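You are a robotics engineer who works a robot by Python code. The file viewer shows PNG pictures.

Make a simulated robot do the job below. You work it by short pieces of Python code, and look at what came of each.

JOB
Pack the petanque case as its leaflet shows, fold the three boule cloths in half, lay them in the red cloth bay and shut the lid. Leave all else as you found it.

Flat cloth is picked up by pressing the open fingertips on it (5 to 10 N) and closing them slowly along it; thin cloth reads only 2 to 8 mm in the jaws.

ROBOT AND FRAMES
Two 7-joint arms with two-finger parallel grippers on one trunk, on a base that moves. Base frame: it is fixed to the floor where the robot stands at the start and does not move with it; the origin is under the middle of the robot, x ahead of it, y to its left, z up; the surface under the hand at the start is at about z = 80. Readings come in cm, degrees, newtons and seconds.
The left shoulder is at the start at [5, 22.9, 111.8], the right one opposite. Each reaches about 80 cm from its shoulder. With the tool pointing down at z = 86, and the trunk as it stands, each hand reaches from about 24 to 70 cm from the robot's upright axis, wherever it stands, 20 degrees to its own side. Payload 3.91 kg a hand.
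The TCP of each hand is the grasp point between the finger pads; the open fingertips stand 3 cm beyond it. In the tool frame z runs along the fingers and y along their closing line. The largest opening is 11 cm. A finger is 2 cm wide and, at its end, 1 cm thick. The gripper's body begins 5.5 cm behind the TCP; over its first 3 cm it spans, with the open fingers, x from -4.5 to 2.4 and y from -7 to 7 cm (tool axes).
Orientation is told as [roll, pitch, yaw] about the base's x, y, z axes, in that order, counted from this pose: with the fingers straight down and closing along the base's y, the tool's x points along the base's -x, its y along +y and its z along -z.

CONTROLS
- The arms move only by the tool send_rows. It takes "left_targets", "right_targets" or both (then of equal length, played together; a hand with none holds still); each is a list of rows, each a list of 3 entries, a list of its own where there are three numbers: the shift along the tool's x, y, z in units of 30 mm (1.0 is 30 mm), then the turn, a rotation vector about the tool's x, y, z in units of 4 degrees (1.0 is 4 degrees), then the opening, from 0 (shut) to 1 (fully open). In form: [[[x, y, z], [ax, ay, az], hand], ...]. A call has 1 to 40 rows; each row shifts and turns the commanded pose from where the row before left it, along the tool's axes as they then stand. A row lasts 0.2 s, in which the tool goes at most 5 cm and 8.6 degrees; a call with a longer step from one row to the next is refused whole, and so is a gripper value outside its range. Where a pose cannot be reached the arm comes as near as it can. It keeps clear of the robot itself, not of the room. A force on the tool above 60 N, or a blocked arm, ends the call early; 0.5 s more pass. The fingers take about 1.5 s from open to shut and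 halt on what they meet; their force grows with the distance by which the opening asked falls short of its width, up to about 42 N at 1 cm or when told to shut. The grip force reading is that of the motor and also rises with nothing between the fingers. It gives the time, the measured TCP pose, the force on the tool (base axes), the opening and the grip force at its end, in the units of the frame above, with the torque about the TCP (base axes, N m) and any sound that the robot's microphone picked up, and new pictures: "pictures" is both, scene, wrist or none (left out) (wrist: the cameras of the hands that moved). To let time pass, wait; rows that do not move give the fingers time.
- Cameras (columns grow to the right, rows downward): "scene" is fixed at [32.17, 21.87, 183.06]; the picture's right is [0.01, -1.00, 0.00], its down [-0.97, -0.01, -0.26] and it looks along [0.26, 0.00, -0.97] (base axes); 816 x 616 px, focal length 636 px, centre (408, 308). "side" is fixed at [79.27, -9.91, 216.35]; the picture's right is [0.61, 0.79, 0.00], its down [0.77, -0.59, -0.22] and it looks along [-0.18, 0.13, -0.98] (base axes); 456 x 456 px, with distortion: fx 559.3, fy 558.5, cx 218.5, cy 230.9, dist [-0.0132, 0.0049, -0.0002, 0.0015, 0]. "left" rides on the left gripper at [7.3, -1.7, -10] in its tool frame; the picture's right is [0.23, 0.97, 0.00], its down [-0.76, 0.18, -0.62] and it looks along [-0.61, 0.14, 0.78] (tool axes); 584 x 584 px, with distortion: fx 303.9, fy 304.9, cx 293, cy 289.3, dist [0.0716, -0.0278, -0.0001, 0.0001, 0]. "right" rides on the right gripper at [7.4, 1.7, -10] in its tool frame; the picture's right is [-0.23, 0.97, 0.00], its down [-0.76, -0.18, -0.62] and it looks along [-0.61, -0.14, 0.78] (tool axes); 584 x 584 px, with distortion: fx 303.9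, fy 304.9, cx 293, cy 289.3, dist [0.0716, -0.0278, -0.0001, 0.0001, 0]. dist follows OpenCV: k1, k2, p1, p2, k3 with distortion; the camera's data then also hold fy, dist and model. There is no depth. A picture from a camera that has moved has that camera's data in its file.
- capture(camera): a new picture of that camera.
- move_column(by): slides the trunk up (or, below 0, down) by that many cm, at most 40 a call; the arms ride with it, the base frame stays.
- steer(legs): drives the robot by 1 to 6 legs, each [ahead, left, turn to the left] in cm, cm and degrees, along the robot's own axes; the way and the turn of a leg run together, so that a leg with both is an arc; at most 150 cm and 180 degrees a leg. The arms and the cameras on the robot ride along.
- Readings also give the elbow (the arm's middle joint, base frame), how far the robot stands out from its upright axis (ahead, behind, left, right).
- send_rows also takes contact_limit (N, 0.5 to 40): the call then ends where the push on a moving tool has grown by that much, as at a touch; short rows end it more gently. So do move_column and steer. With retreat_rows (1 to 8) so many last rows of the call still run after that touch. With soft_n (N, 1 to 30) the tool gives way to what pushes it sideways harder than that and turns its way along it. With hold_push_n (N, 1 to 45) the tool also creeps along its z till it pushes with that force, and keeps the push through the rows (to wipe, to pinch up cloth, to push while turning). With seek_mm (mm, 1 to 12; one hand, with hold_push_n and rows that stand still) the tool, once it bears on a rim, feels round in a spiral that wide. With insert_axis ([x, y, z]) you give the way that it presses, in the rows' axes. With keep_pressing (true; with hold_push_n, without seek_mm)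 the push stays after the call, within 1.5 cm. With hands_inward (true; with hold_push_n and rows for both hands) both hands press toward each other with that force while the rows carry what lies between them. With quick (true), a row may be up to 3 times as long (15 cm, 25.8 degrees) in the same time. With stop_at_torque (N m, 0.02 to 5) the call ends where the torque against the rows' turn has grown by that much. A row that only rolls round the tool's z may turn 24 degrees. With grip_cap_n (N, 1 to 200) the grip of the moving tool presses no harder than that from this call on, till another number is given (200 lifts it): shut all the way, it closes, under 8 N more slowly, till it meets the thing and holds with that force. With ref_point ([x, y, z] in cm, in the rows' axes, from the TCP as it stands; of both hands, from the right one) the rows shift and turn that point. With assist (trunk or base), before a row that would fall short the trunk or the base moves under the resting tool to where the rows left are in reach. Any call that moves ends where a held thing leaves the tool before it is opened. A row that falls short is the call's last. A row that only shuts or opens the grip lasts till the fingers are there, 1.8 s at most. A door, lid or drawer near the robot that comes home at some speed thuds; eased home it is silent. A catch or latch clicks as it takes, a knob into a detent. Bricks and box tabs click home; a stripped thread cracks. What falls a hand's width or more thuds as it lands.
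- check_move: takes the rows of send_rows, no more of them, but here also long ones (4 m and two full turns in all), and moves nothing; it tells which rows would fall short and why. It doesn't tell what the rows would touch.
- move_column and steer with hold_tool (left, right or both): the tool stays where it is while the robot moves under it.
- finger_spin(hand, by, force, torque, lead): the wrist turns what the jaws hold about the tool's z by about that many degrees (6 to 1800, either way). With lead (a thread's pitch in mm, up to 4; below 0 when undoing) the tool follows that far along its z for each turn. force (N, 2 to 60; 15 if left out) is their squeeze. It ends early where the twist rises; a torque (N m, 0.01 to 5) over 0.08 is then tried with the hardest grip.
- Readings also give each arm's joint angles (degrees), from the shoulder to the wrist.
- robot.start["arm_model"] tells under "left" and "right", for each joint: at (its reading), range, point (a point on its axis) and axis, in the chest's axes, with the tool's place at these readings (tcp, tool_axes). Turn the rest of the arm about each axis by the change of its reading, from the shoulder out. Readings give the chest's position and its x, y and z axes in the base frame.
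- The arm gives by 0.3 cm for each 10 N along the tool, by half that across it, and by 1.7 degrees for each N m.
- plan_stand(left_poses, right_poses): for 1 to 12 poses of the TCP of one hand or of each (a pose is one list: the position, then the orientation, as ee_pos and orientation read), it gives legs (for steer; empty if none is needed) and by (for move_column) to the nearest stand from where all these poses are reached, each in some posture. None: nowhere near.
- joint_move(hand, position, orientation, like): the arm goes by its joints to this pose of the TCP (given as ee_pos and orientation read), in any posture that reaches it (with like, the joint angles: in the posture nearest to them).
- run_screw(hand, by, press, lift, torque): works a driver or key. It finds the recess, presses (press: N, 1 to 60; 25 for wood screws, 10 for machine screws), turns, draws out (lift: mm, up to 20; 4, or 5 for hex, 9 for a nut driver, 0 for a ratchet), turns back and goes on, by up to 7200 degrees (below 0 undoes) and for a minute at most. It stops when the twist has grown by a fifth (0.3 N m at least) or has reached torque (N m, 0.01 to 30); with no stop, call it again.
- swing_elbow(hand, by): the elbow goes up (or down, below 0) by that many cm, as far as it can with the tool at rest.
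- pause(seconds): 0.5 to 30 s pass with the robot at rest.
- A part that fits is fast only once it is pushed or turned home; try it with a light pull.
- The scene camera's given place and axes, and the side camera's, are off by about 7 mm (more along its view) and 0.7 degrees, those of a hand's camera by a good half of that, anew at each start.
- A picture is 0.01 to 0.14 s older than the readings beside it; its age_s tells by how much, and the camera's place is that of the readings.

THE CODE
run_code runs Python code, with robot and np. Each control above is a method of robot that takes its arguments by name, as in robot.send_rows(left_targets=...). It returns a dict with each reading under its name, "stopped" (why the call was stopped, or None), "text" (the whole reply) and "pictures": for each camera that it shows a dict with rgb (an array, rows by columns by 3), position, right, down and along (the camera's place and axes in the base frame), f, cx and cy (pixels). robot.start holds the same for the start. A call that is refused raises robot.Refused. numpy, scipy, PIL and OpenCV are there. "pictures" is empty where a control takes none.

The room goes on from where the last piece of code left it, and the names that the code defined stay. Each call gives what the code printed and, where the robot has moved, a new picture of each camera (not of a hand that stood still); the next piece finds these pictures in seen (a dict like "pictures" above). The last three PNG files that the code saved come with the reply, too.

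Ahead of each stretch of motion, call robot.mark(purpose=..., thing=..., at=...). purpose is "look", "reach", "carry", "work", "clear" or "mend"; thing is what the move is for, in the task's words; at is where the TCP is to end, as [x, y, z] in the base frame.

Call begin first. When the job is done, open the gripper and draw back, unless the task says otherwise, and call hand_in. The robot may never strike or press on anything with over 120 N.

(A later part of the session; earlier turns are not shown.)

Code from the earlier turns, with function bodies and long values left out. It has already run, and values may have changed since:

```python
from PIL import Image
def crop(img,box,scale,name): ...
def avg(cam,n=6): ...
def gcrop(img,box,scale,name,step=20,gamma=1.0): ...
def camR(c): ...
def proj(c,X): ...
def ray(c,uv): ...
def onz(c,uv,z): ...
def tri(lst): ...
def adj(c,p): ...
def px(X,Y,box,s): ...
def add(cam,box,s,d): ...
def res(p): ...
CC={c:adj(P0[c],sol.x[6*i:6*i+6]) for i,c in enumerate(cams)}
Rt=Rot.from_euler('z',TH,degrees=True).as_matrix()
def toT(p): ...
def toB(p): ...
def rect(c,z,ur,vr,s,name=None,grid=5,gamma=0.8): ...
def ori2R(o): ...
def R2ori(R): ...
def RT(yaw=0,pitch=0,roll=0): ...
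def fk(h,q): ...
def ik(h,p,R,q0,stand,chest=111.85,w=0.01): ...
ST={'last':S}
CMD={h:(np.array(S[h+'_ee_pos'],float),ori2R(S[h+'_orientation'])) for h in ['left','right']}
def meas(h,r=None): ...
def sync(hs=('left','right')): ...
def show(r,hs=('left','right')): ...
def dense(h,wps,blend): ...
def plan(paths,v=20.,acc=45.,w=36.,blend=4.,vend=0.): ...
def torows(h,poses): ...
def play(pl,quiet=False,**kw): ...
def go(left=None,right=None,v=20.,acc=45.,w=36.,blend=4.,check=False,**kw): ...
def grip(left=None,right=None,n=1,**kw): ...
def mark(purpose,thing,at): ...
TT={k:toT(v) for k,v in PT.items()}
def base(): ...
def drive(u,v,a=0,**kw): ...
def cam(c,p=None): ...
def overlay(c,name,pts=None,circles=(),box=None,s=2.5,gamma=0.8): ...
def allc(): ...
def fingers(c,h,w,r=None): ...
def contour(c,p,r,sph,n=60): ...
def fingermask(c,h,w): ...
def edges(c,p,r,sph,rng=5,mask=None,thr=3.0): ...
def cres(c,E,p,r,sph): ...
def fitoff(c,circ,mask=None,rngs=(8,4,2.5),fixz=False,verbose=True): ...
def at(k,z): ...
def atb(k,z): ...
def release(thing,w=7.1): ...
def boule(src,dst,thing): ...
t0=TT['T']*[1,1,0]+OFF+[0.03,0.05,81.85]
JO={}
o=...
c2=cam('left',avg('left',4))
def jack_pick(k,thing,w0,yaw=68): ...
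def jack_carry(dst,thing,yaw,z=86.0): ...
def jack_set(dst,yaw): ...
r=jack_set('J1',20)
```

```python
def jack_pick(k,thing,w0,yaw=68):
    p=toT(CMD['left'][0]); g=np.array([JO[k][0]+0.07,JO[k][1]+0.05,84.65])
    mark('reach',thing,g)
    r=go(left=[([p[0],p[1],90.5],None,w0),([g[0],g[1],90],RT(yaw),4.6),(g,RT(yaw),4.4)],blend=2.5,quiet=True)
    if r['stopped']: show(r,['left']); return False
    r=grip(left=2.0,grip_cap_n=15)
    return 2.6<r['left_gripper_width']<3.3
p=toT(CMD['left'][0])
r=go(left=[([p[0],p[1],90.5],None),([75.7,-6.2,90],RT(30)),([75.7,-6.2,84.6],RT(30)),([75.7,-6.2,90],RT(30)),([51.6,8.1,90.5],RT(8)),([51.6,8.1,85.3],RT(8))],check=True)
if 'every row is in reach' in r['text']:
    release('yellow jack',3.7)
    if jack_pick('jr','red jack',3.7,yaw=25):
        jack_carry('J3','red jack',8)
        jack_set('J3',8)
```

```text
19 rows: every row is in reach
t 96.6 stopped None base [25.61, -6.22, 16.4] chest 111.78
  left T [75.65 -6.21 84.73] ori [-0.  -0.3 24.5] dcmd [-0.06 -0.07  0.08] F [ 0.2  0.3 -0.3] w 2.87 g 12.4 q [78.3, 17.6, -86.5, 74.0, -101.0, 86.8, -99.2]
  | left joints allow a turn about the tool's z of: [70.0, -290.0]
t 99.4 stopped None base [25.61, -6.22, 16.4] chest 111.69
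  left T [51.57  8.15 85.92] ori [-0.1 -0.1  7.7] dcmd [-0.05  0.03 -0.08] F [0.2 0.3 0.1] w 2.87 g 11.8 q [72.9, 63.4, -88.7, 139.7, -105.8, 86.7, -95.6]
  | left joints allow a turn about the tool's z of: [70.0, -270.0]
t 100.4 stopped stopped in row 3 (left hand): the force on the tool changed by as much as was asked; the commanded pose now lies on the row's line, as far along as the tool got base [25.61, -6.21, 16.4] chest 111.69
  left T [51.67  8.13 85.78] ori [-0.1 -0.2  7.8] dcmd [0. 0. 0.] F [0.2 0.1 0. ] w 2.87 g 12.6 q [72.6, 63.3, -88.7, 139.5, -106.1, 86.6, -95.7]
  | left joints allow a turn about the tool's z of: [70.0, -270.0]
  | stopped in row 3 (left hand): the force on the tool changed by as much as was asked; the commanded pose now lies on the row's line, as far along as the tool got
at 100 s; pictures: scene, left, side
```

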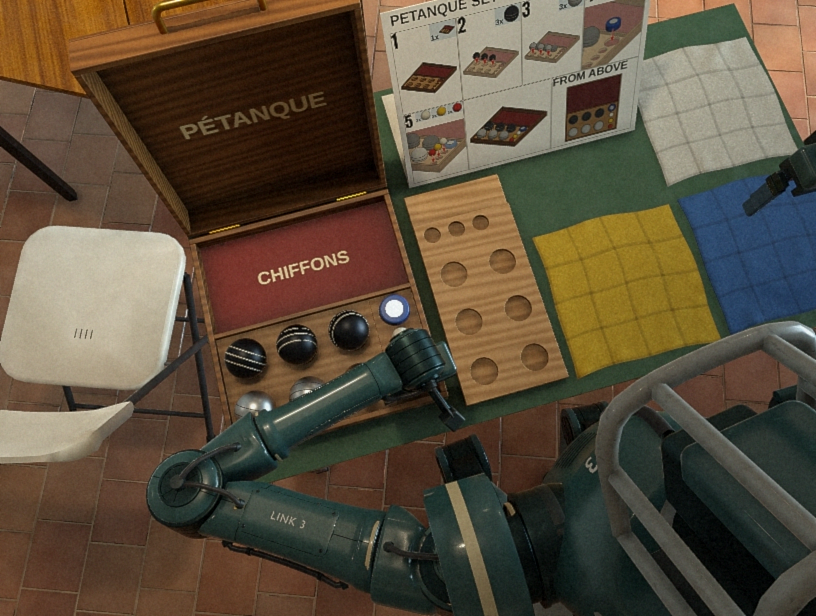

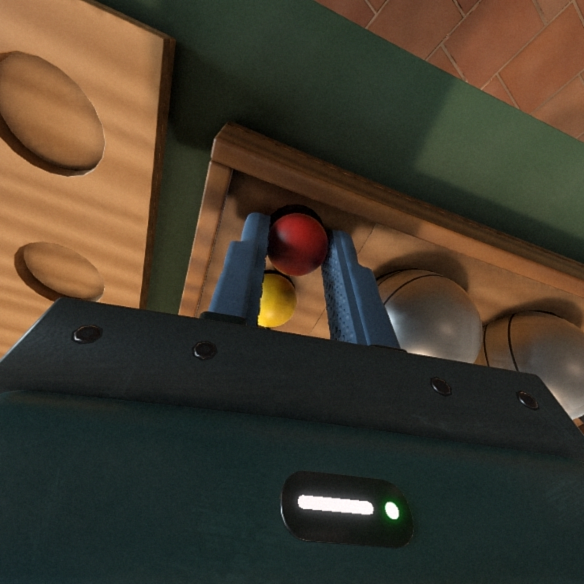

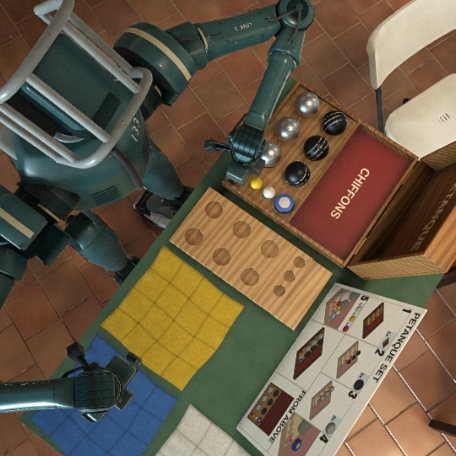

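```python
PR=cam('right',avg('right',4))
rect(PR,79.9,(42,102),(-76,-12),20,'a.png')
rect(cam('side',avg('side',4)),79.9,(42,102),(-76,-12),20,'b.png')
print('knee',tri([(CC['scene'],(452,566)),(CC['side'],(160,152))]))
p=toT(CMD['left'][0])
for sep,lean in [(20,0),(20,6),(18,8),(18,12)]:
    vc=-31.1
    L=[([p[0],p[1],92],None),([58.6,vc+sep/2,92],RT(90,0,-lean)),([58.6,vc+sep/2,84],RT(90,0,-lean))]
    Rr=[([60,-47,101],RT(-25)),([58.3,vc-sep/2,92],RT(-90,0,lean)),([58.3,vc-sep/2,84],RT(-90,0,lean))]
    print(sep,lean,end=' '); go(left=L,right=Rr,check=True)
print(Rt.T@RT(90,0,-10))
```

```text
knee [16.73760111 14.31158804 46.82935425]
20 0 19 rows: every row is in reach
20 6 19 rows: every row is in reach
18 8 19 rows: every row is in reach
18 12 19 rows: every row is in reach
[[-2.50420542e-16 -1.00000000e+00 -4.76560115e-18]
 [-9.84807753e-01  2.61973564e-16 -1.73648178e-01]
 [ 1.73648178e-01 -3.85576410e-17 -9.84807753e-01]]
at 100 s; pictures: scene, side, a.png, b.png
```

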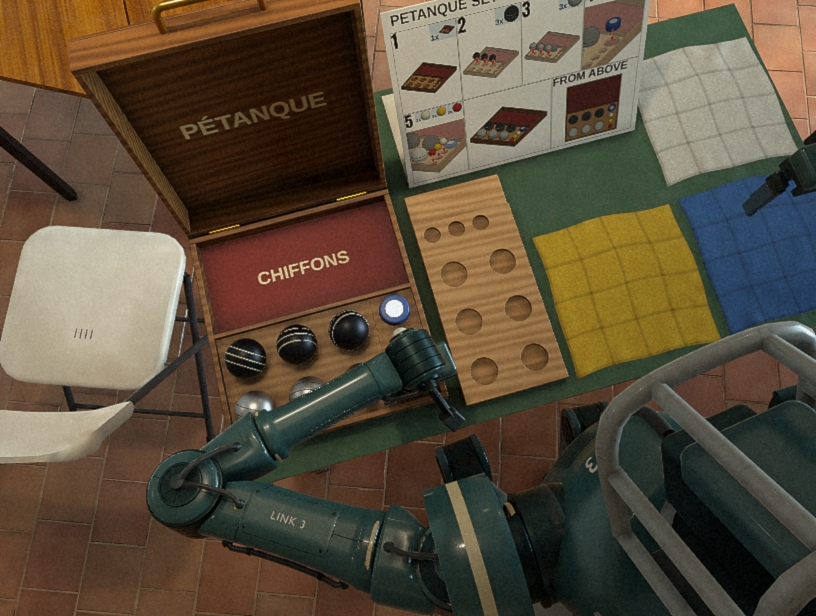

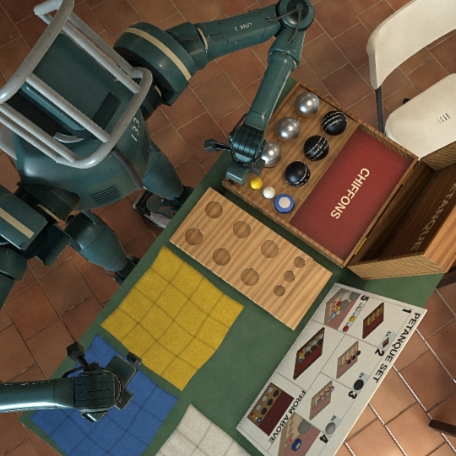

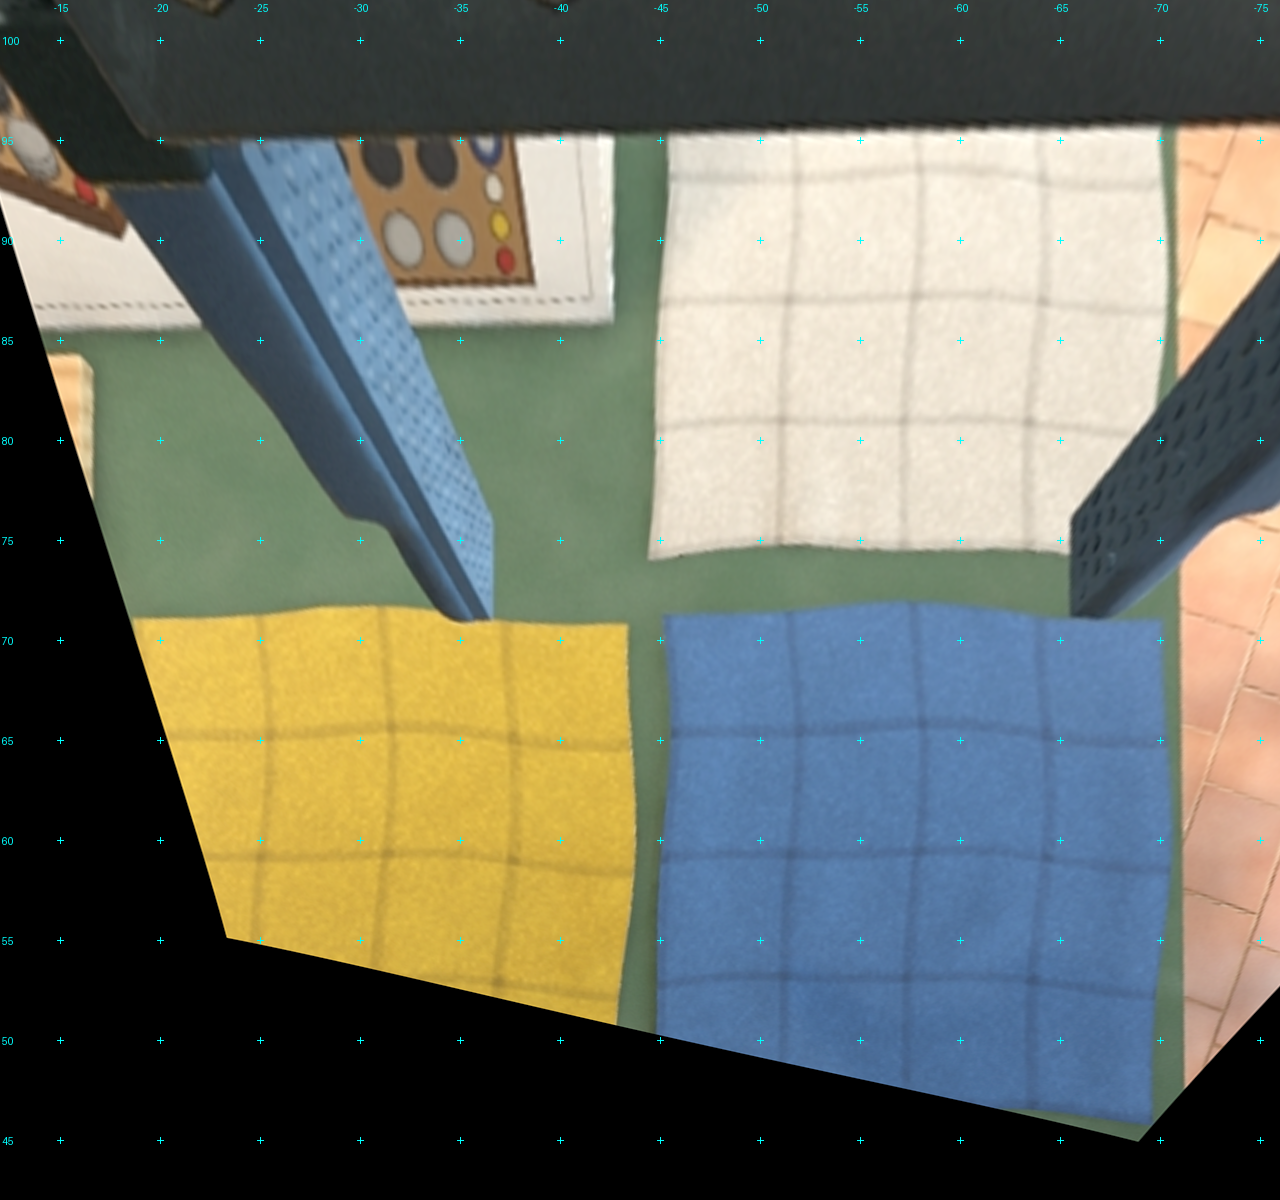

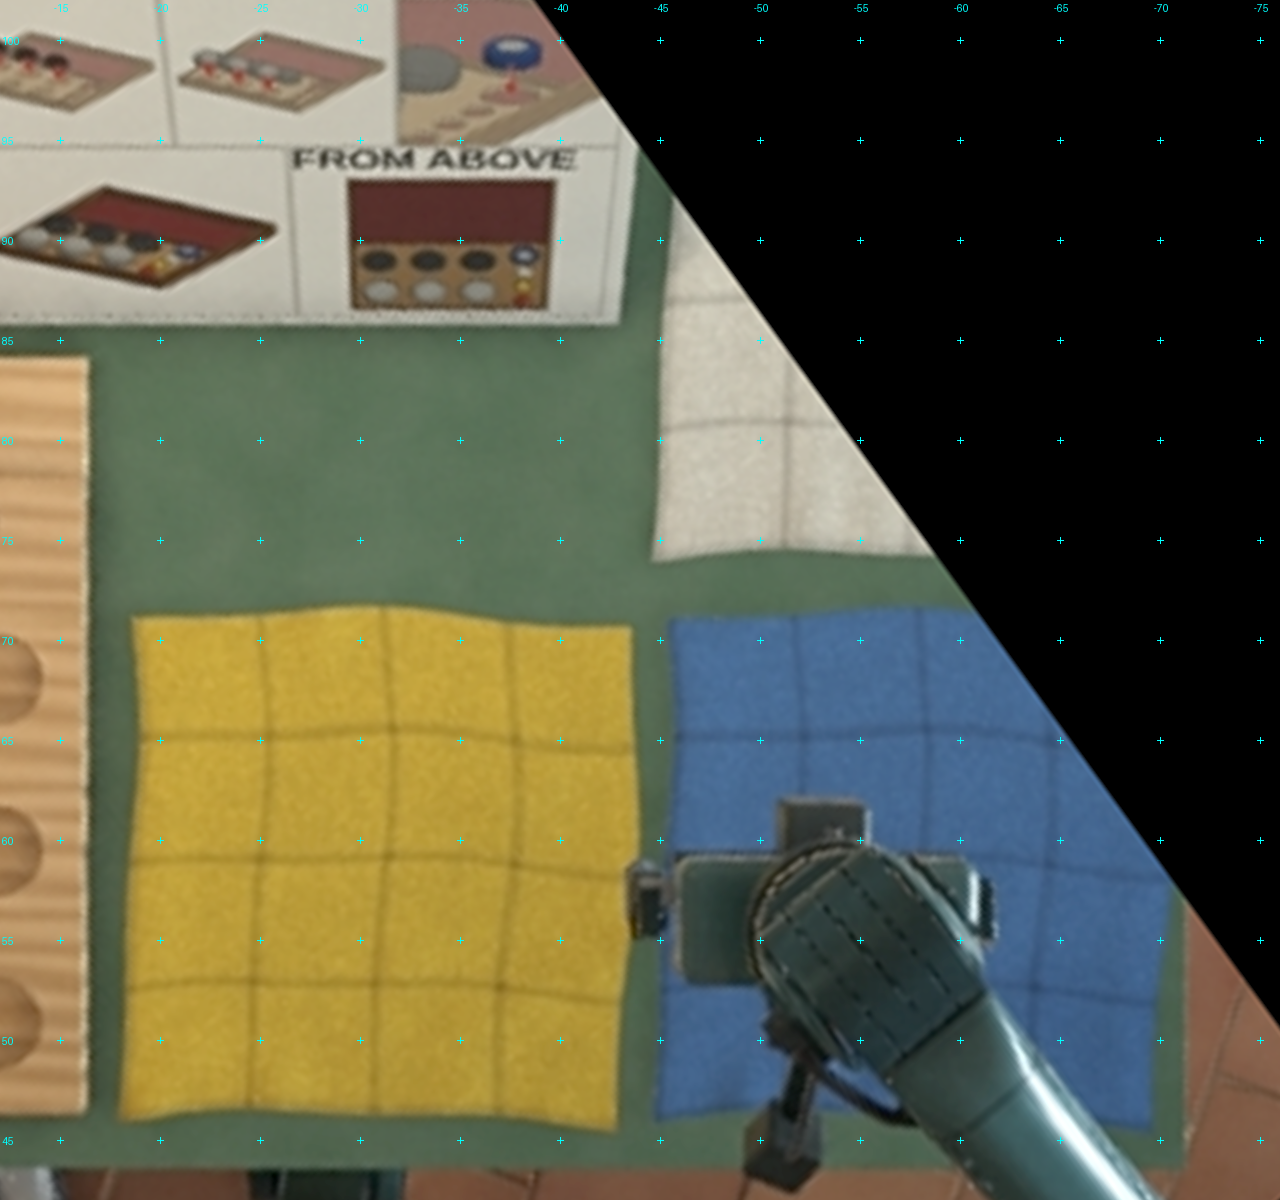

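```python
LEAN=6
def HR(h,pitch=0,lean=None):
    lean=LEAN if lean is None else lean
    return RT(90,pitch,-lean) if h=='left' else RT(-90,pitch,lean)
def tipw(h,tip,pitch=0,w=None,lean=None):
    R=HR(h,pitch,lean); return (np.array(tip,float)-3*(Rt.T@R)[:,2],R,w)
def tip(h): 
    p,R=meas(h); return toT(p+3*R[:,2])
YL,YR=np.array([58.85,-21.5]),np.array([58.4,-40.6])
p=toT(CMD['left'][0])
release('red jack',3.7)
mark('reach','yellow cloth',tipw('left',[*YL,82])[0])
L=[([p[0],p[1],92.5],None,3.7),tipw('left',[*YL,89],w=6),tipw('left',[*YL,82],w=6)]
Rr=[([60,-47,101],RT(-15),10),tipw('right',[*YR,89],w=6),tipw('right',[*YR,82],w=6)]
r=go(left=L,right=Rr,blend=3,grip_cap_n=200)
print(tip('left'),tip('right'))
```

```text
t 105.1 stopped None base [25.61, -6.22, 16.4] chest 111.64
  left T [ 58.74 -21.17  84.91] ori [ 0.1  5.9 89.7] dcmd [-0.11  0.02 -0.07] F [ 0.1 -0.2  0.2] w 6.06 g 0.1 q [75.2, 5.2, -89.4, 97.2, -104.7, 85.2, 1.4]
  right T [ 58.52 -40.93  84.95] ori [  0.1   5.7 -90.1] dcmd [ 0.12 -0.01 -0.03] F [-0.3  0.5  0.1] w 6.06 g 0.1 q [82.4, 72.7, -97.6, 123.5, -96.7, 74.4, -38.7]
  | left joints allow a turn about the tool's z of: [170.0, -190.0]
  | right joints allow a turn about the tool's z of: [210.0, -130.0]
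[ 58.73687925 -21.47533649  81.92589609] [ 58.52127422 -40.62854379  81.96483784]
at 105 s; pictures: scene, right, left, side
```

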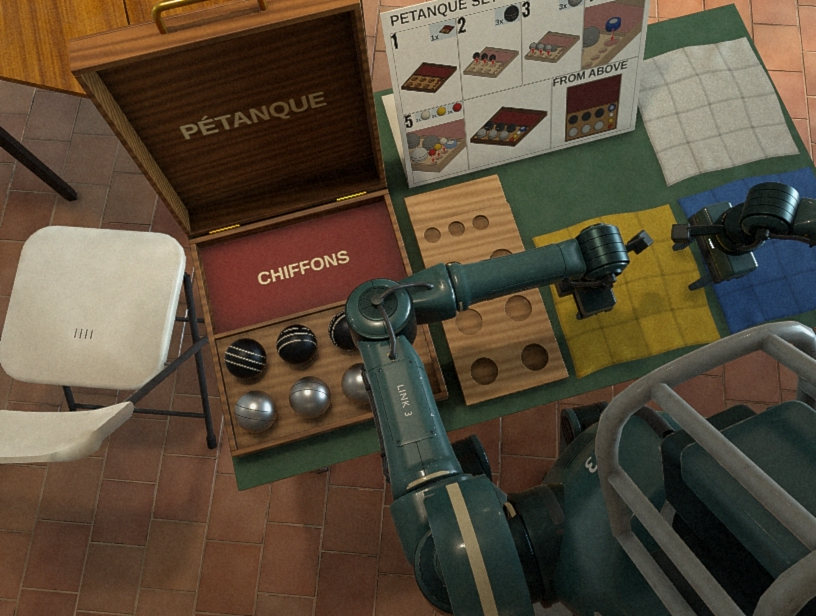

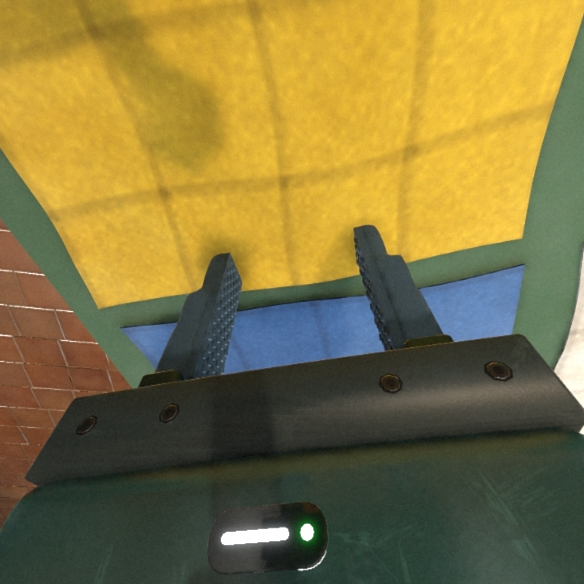

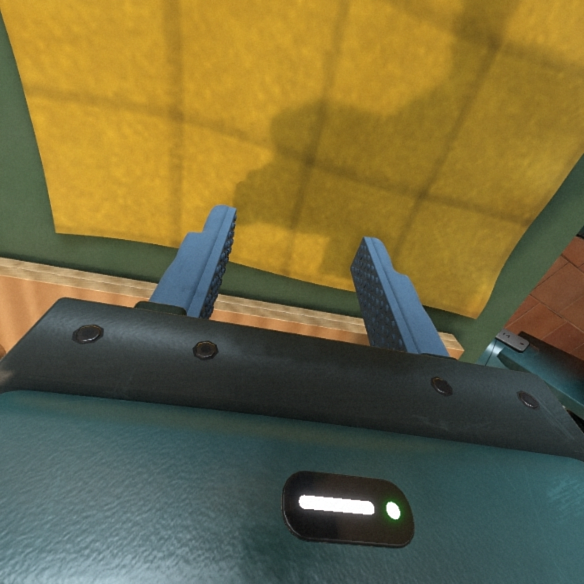

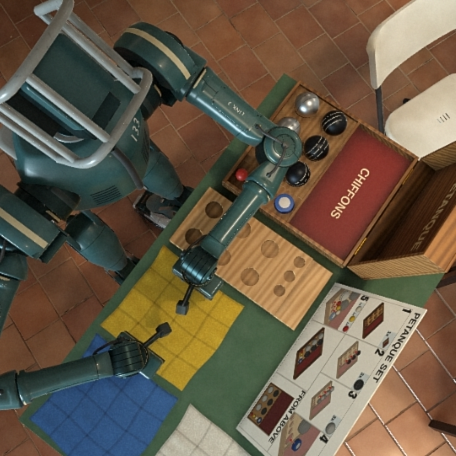

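```python
PL=cam('left',avg('left',3)); PRr=cam('right',avg('right',3))
a=rect(PL,80.0,(42,76),(-34,-14),28,None,grid=2); b=rect(PRr,80.0,(42,76),(-48,-28),28,None,grid=2)
im=Image.new('RGB',(1130,952)); im.paste(a,(0,0)); im.paste(b,(570,0)); im.save('a.png')
overlay(PRr,'b.png',fingers(PRr,'right',6.06),box=(180,190,420,320),s=6)
```

```text
at 105 s; pictures: a.png, b.png
```

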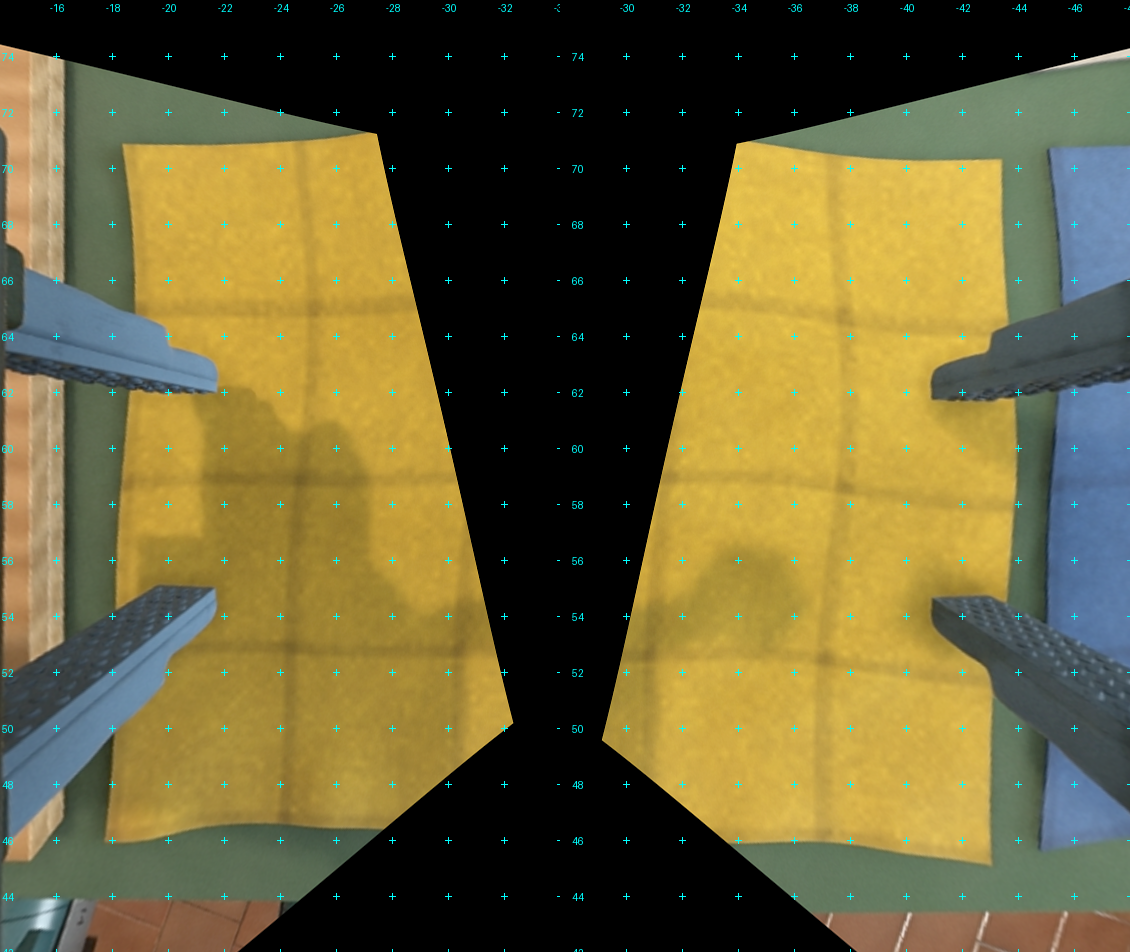

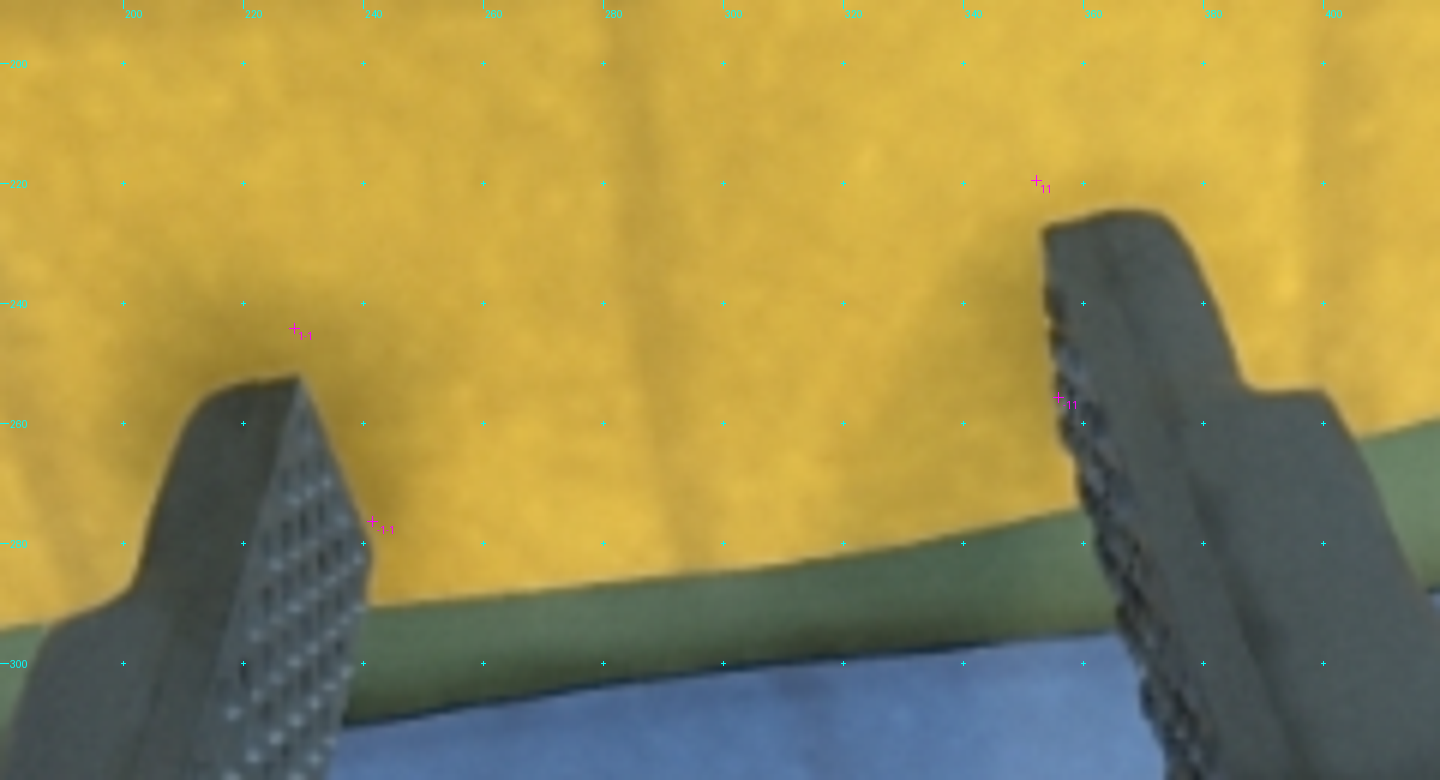

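```python
YR=np.array([57.9,-40.4])
mark('reach','yellow cloth',tipw('left',[*YL,80.4])[0])
r=go(left=[tipw('left',[*YL,81.0],w=6)],right=[tipw('right',[*YR,81.0],w=6)],v=4,quiet=True)
r=grip(left=6,right=6,n=6,hold_push_n=7)
print(tip('left'),tip('right'))
```

```text
t 107.8 stopped None base [25.62, -6.21, 16.4] chest 111.64
  left T [ 58.72 -21.31  83.23] ori [ 0.   5.9 90.1] dcmd [-0.13 -0.12 -0.75] F [-0.   0.3  7.1] w 5.81 g 1.4 q [73.7, 4.8, -90.9, 96.0, -106.5, 83.7, 1.4]
  right T [ 58.23 -40.63  83.24] ori [  0.4   5.8 -90. ] dcmd [ 0.33  0.08 -0.74] F [3.8 0.  7.2] w 5.95 g 0.0 q [80.1, 72.1, -98.5, 123.3, -99.3, 72.0, -37.9]
  | left joints allow a turn about the tool's z of: [170.0, -190.0]
  | right joints allow a turn about the tool's z of: [210.0, -130.0]
[ 58.72392651 -21.61531892  80.24589155] [ 58.24757725 -40.32982577  80.25543061]
at 108 s; pictures: scene, right, left, side
```

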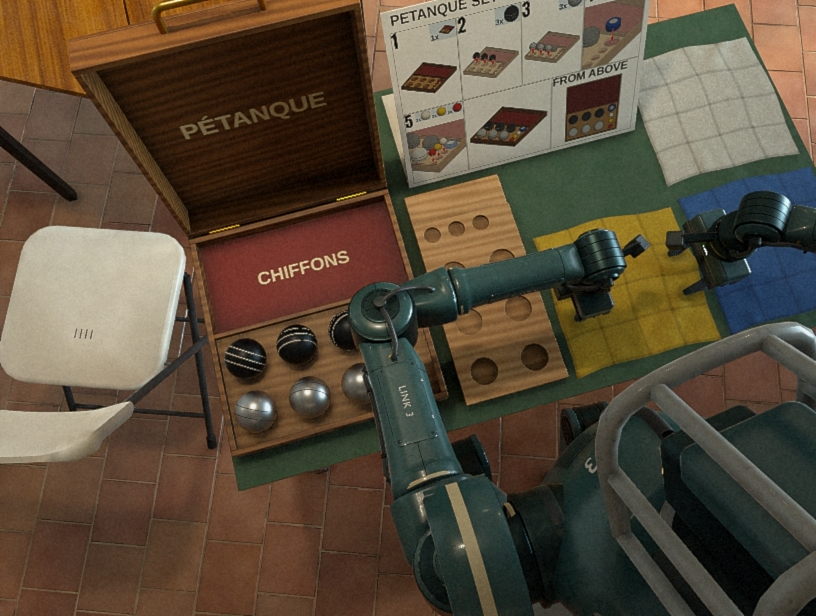

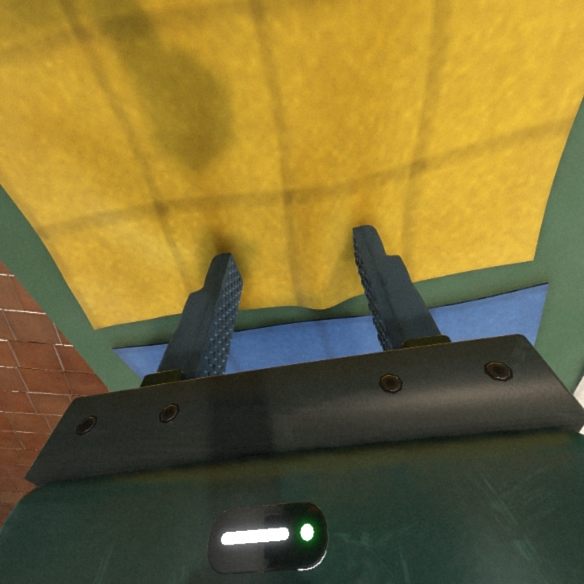

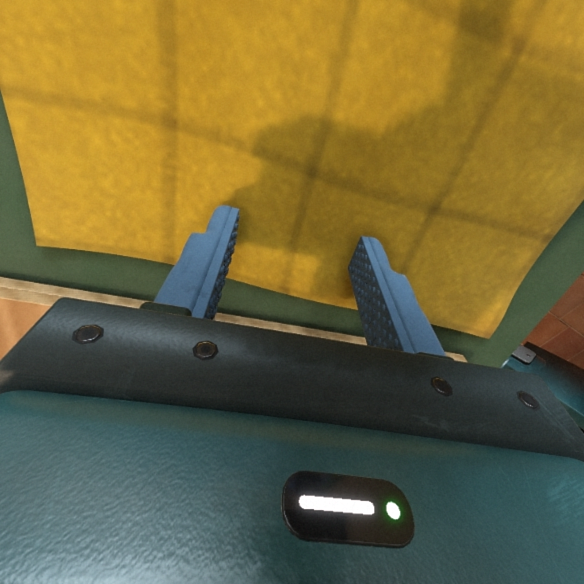

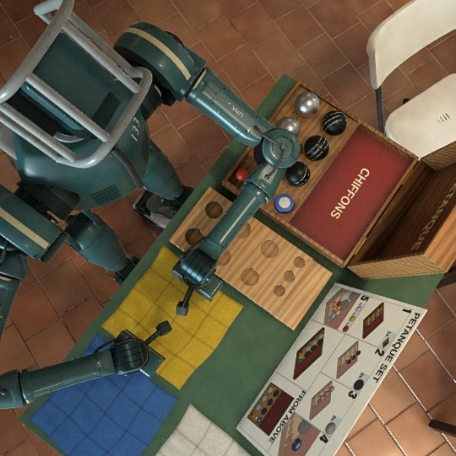

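```python
def pinch(w0=6,n=14,push=7):
    ws=list(np.linspace(w0,0,n+1)[1:])+[0,0,0]
    r=play({h:[(CMD[h][0],CMD[h][1],w/11) for w in ws] for h in ('left','right')},hold_push_n=push); return r
mark('work','yellow cloth',toT(meas('left')[0]))
r=pinch()
print(tip('left'),tip('right'))
```

```text
t 118.9 stopped None base [25.61, -6.22, 16.4] chest 111.68
  left T [ 58.86 -21.35  83.28] ori [-0.2  6.1 89.9] dcmd [ 0.01 -0.16 -0.7 ] F [ 2.1 -1.8  5. ] w 0.47 g 5.7 q [73.8, 4.8, -90.9, 95.9, -106.6, 83.5, 1.1]
  right T [ 58.2  -40.56  83.33] ori [  0.8   6.1 -89.9] dcmd [ 0.3   0.15 -0.65] F [0.3 0.6 8.9] w 0.82 g 14.9 q [79.6, 72.3, -97.9, 123.6, -99.5, 71.7, -38.0]
  | left joints allow a turn about the tool's z of: [170.0, -190.0]
  | right joints allow a turn about the tool's z of: [210.0, -130.0]
[ 58.86760779 -21.66527764  80.29700434] [ 58.23693839 -40.2424776   80.34727694]
at 119 s; pictures: scene, right, left, side
```

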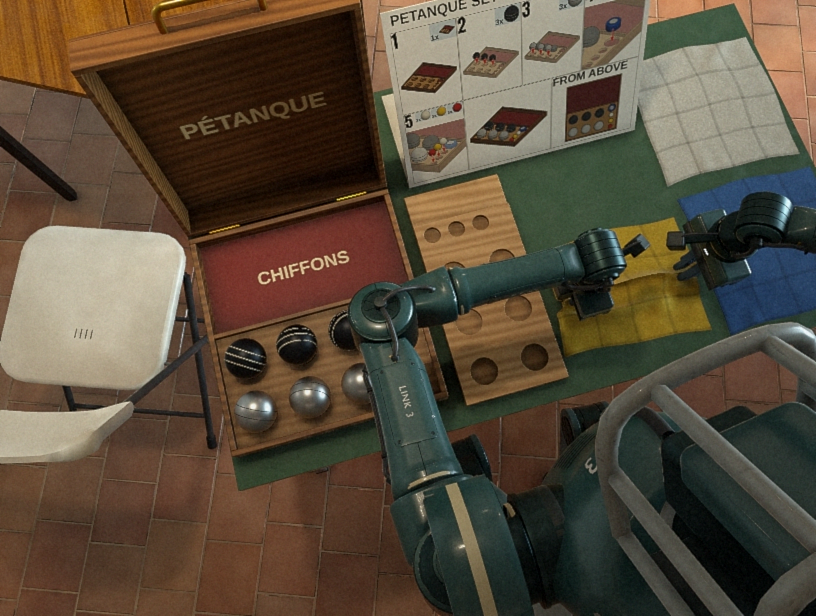

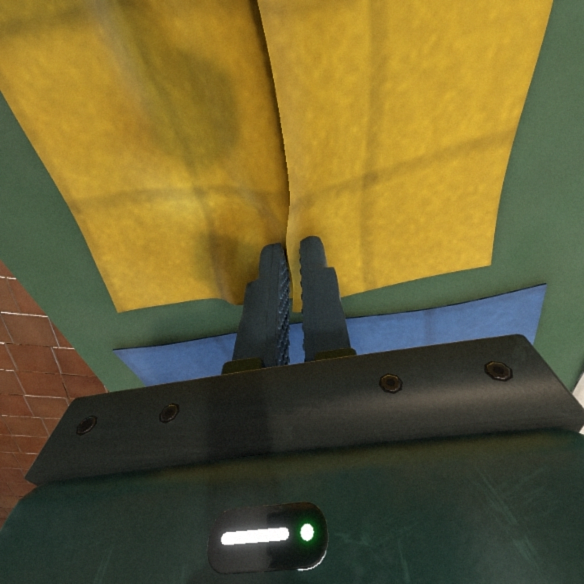

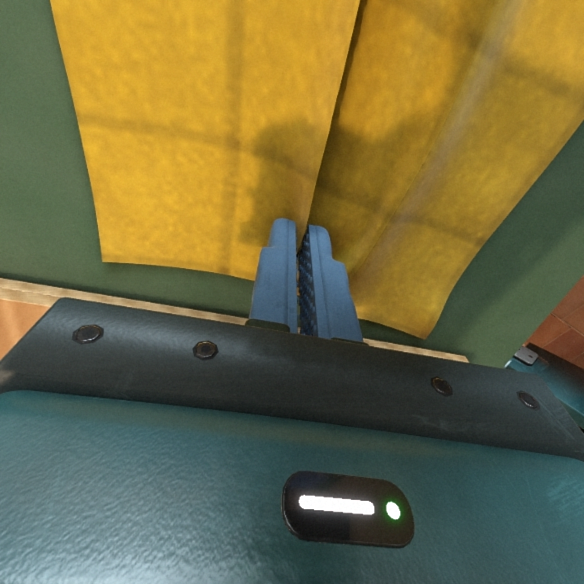

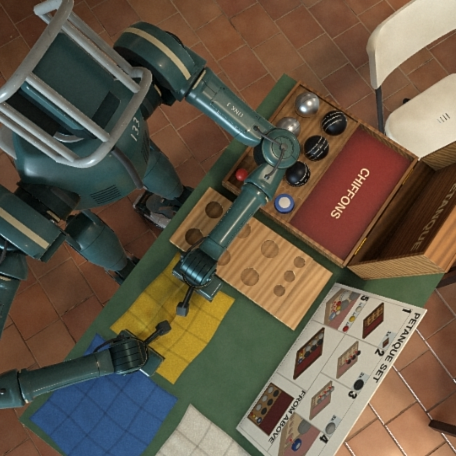

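```python
PL=cam('left',avg('left',3)); PRr=cam('right',avg('right',3))
a=rect(PL,80.0,(42,76),(-34,-14),28,None,grid=2); b=rect(PRr,80.0,(42,76),(-48,-28),28,None,grid=2)
im=Image.new('RGB',(1130,952)); im.paste(a,(0,0)); im.paste(b,(570,0)); im.save('a.png')
a=gcrop(avg('scene')['rgb'],(520,190,740,380),4,None,gamma=0.7,step=0); b=gcrop(avg('side')['rgb'],(95,240,255,400),4.75,None,gamma=0.7,step=0)
im=Image.new('RGB',(1650,760)); im.paste(a,(0,0)); im.paste(b,(885,0)); im.save('b.png')
rr=robot.capture(camera='left'); print({k:rr.get(k) for k in ['left_gripper_width','left_grasp_force','right_gripper_width','right_grasp_force','time_s']})
```

```text
{'left_gripper_width': None, 'left_grasp_force': None, 'right_gripper_width': None, 'right_grasp_force': None, 'time_s': None}
at 119 s; pictures: a.png, b.png
```

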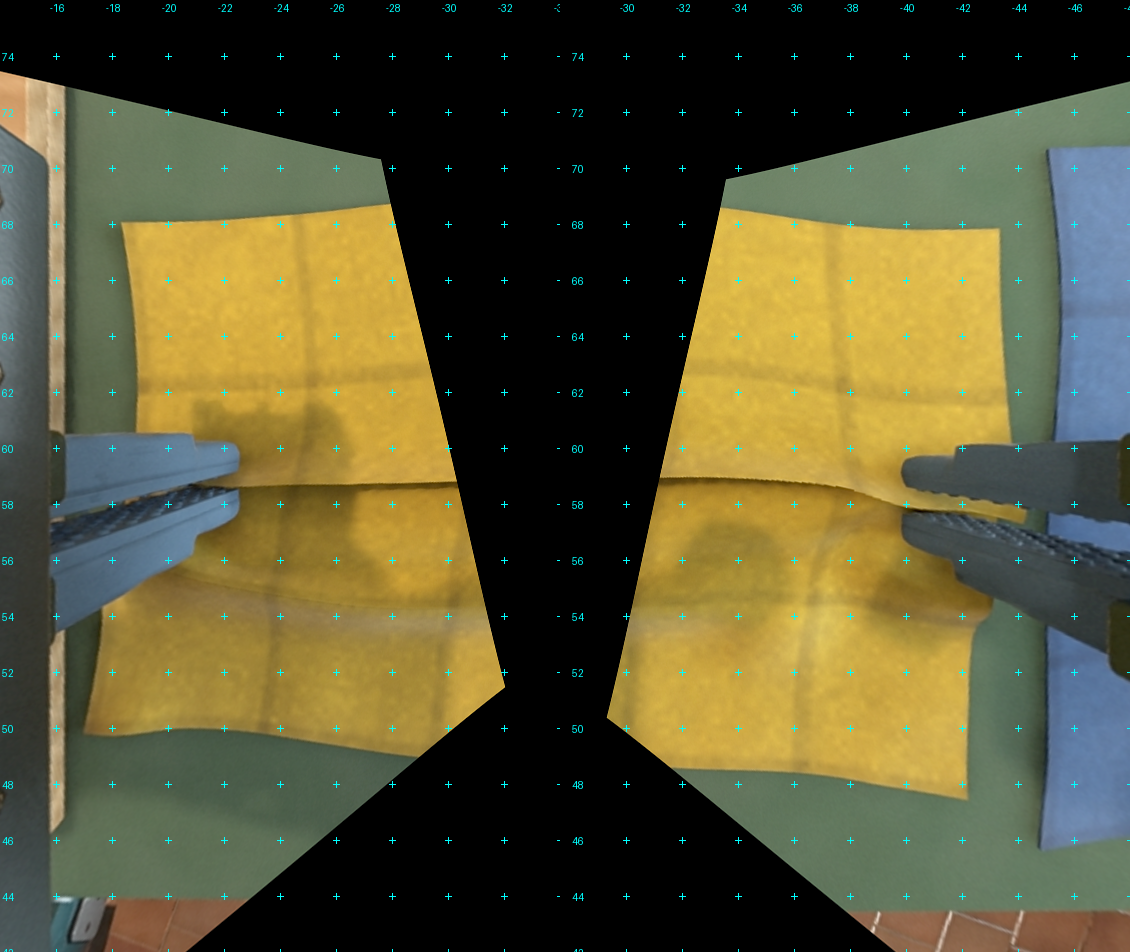

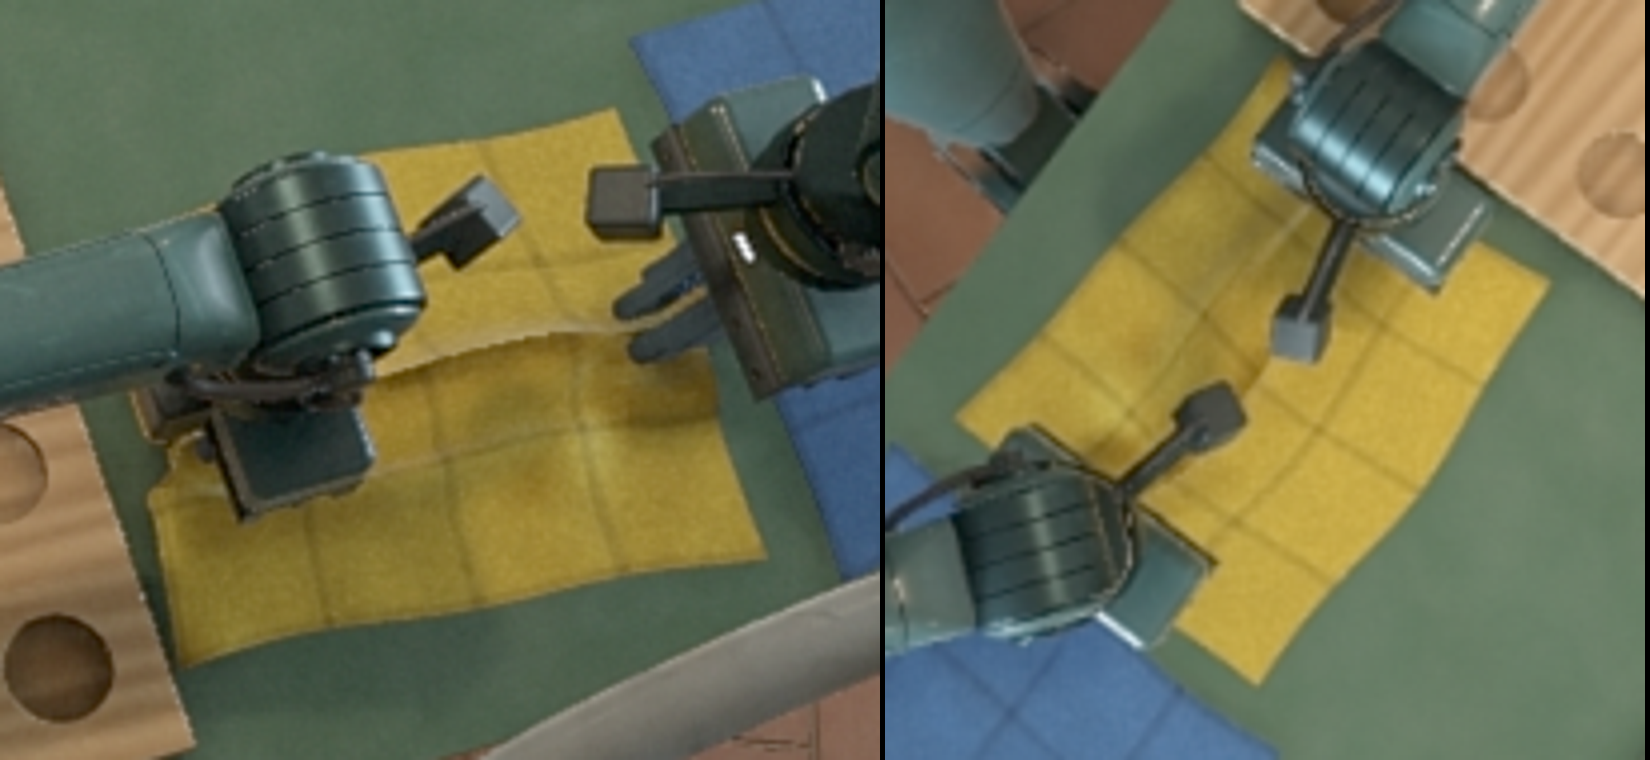

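```python
sync()
tl,tr=tip('left'),tip('right')
mark('work','yellow cloth',tipw('left',[62,tl[1],97])[0])
r=go(left=[tipw('left',[tl[0],tl[1],92],w=0),tipw('left',[61,tl[1],97],w=0)],right=[tipw('right',[tr[0],tr[1],92],w=0),tipw('right',[61,tr[1],97],w=0)],v=8,acc=15,blend=2)
```

```text
t 122.2 stopped None base [25.61, -6.22, 16.4] chest 111.73
  left T [ 60.96 -21.38  99.65] ori [-0.   5.9 89.9] dcmd [-0.04 -0.03 -0.33] F [-0.3  0.3 -0.4] w 0.27 g 42.1 q [89.0, 3.1, -76.6, 93.0, -90.3, 97.5, -0.4]
  right T [ 61.01 -40.56  99.59] ori [ -0.7   5.8 -89.9] dcmd [ 0.01 -0.   -0.39] F [ 0.2  0.7 -0.1] w 0.21 g 42.1 q [97.4, 68.7, -85.3, 118.2, -77.8, 94.9, -39.3]
  | left joints allow a turn about the tool's z of: [170.0, -170.0]
  | right joints allow a turn about the tool's z of: [210.0, -130.0]
at 122 s; pictures: scene, right, left, side
```

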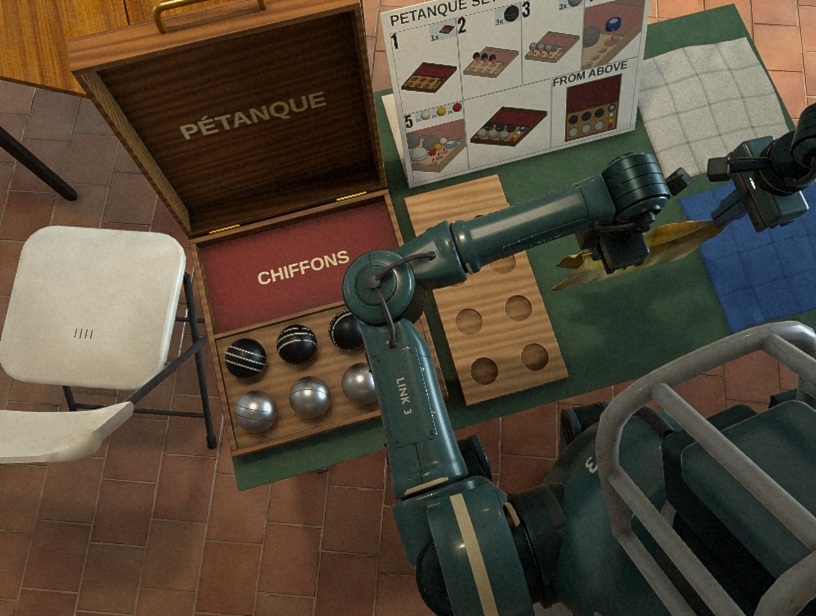

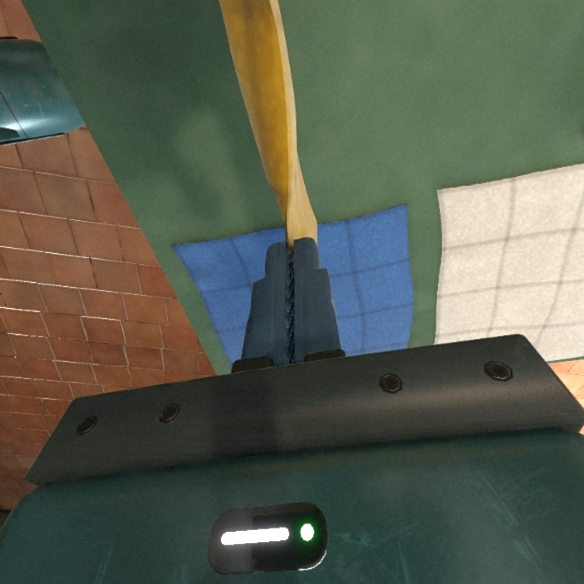

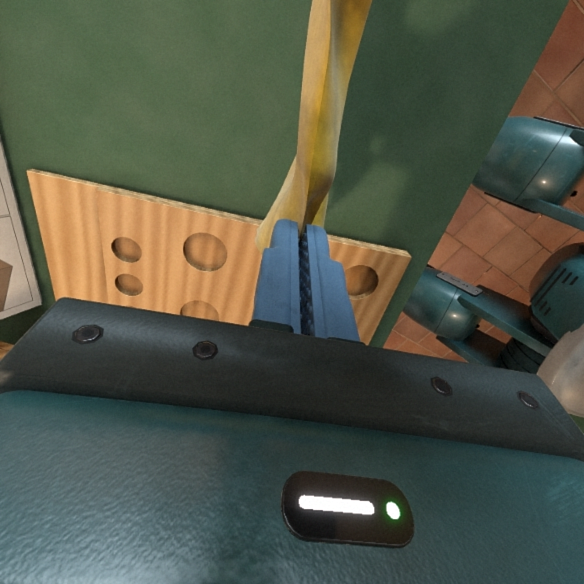

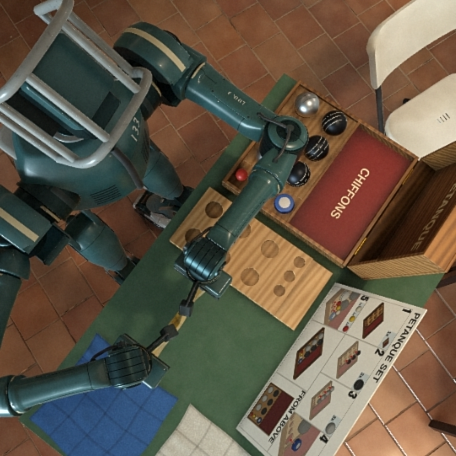

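```python
Ps=cam('scene',avg('scene')); PL=cam('left',avg('left',3)); PRr=cam('right',avg('right',3))
pts={}
for v in (-18.5,-31,-43.5):
    for z in (84,87,90,96.6): pts['%g'%z+' '*int(-v/12)]=np.array([61,v,z])
overlay(Ps,'a.png',pts,box=(530,170,770,320),s=6,gamma=0.6)
a=gcrop(PL['rgb'],(220,0,400,340),4,None,gamma=0.6); b=gcrop(PRr['rgb'],(190,0,370,340),4,None,gamma=0.6)
im=Image.new('RGB',(1450,1360)); im.paste(a,(0,0)); im.paste(b,(730,0)); im.save('b.png')
for stand in [(25,5,0),(26,10,0),(27,12,0)]:
    for nm,u,z,pit in [('start',82,91,-15),('end',72,82,-20)]:
        for h,v in (('left',30.3),('right',11.3)):
            p_,R_,_=tipw(h,[u,v,z],pit)
            q,e,pts_=ik(h,p_,R_,np.array(ST['last'][h+'_joint angles']),stand); print(stand,nm,h,round(e,2),q.round(0),'elbow',pts_[3].round(0),'wrist',pts_[5].round(0))
```

```text
(25, 5, 0) start left 0.0 [  82.   48.  -78.   88. -100.   81.  -50.] elbow [ 52.  50. 109.] wrist [ 76.  33. 112.]
(25, 5, 0) start right 0.0 [ 92.   2. -93.  65. -98.  76. -24.] elbow [ 61. -17. 113.] wrist [ 76.   9. 112.]
(25, 5, 0) end left 0.0 [  73.   64.  -88.  115. -116.   65.  -32.] elbow [ 45.  55. 107.] wrist [ 64.  32. 103.]
(25, 5, 0) end right 0.0 [  80.    8.  -95.   93. -121.   77.    0.] elbow [ 60. -20. 106.] wrist [ 64.   9. 103.]
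(26, 10, 0) start left 0.0 [  83.   44.  -79.   92. -102.   81.  -42.] elbow [ 55.  53. 109.] wrist [ 76.  33. 112.]
(26, 10, 0) start right 0.0 [ 92.  12. -92.  77. -99.  77. -23.] elbow [ 62. -17. 113.] wrist [ 76.   9. 112.]
(26, 10, 0) end left 0.0 [  73.   57.  -89.  118. -120.   69.  -23.] elbow [ 49.  58. 107.] wrist [ 64.  32. 103.]
(26, 10, 0) end right 0.0 [  78.   18.  -94.  103. -123.   78.   -0.] elbow [ 60. -21. 106.] wrist [ 64.   9. 103.]
(27, 12, 0) start left 0.0 [  83.   43.  -79.   94. -103.   82.  -38.] elbow [ 56.  54. 109.] wrist [ 76.  33. 112.]
(27, 12, 0) start right 0.0 [  91.   16.  -91.   82. -100.   78.  -22.] elbow [ 62. -18. 113.] wrist [ 76.   9. 112.]
(27, 12, 0) end left 0.0 [  73.   55.  -89.  120. -122.   71.  -19.] elbow [ 51.  59. 106.] wrist [ 64.  32. 103.]
(27, 12, 0) end right 0.0 [  77.   22.  -94.  108. -124.   79.    0.] elbow [ 61. -21. 105.] wrist [ 64.   9. 103.]
at 123 s; pictures: a.png, b.png
```

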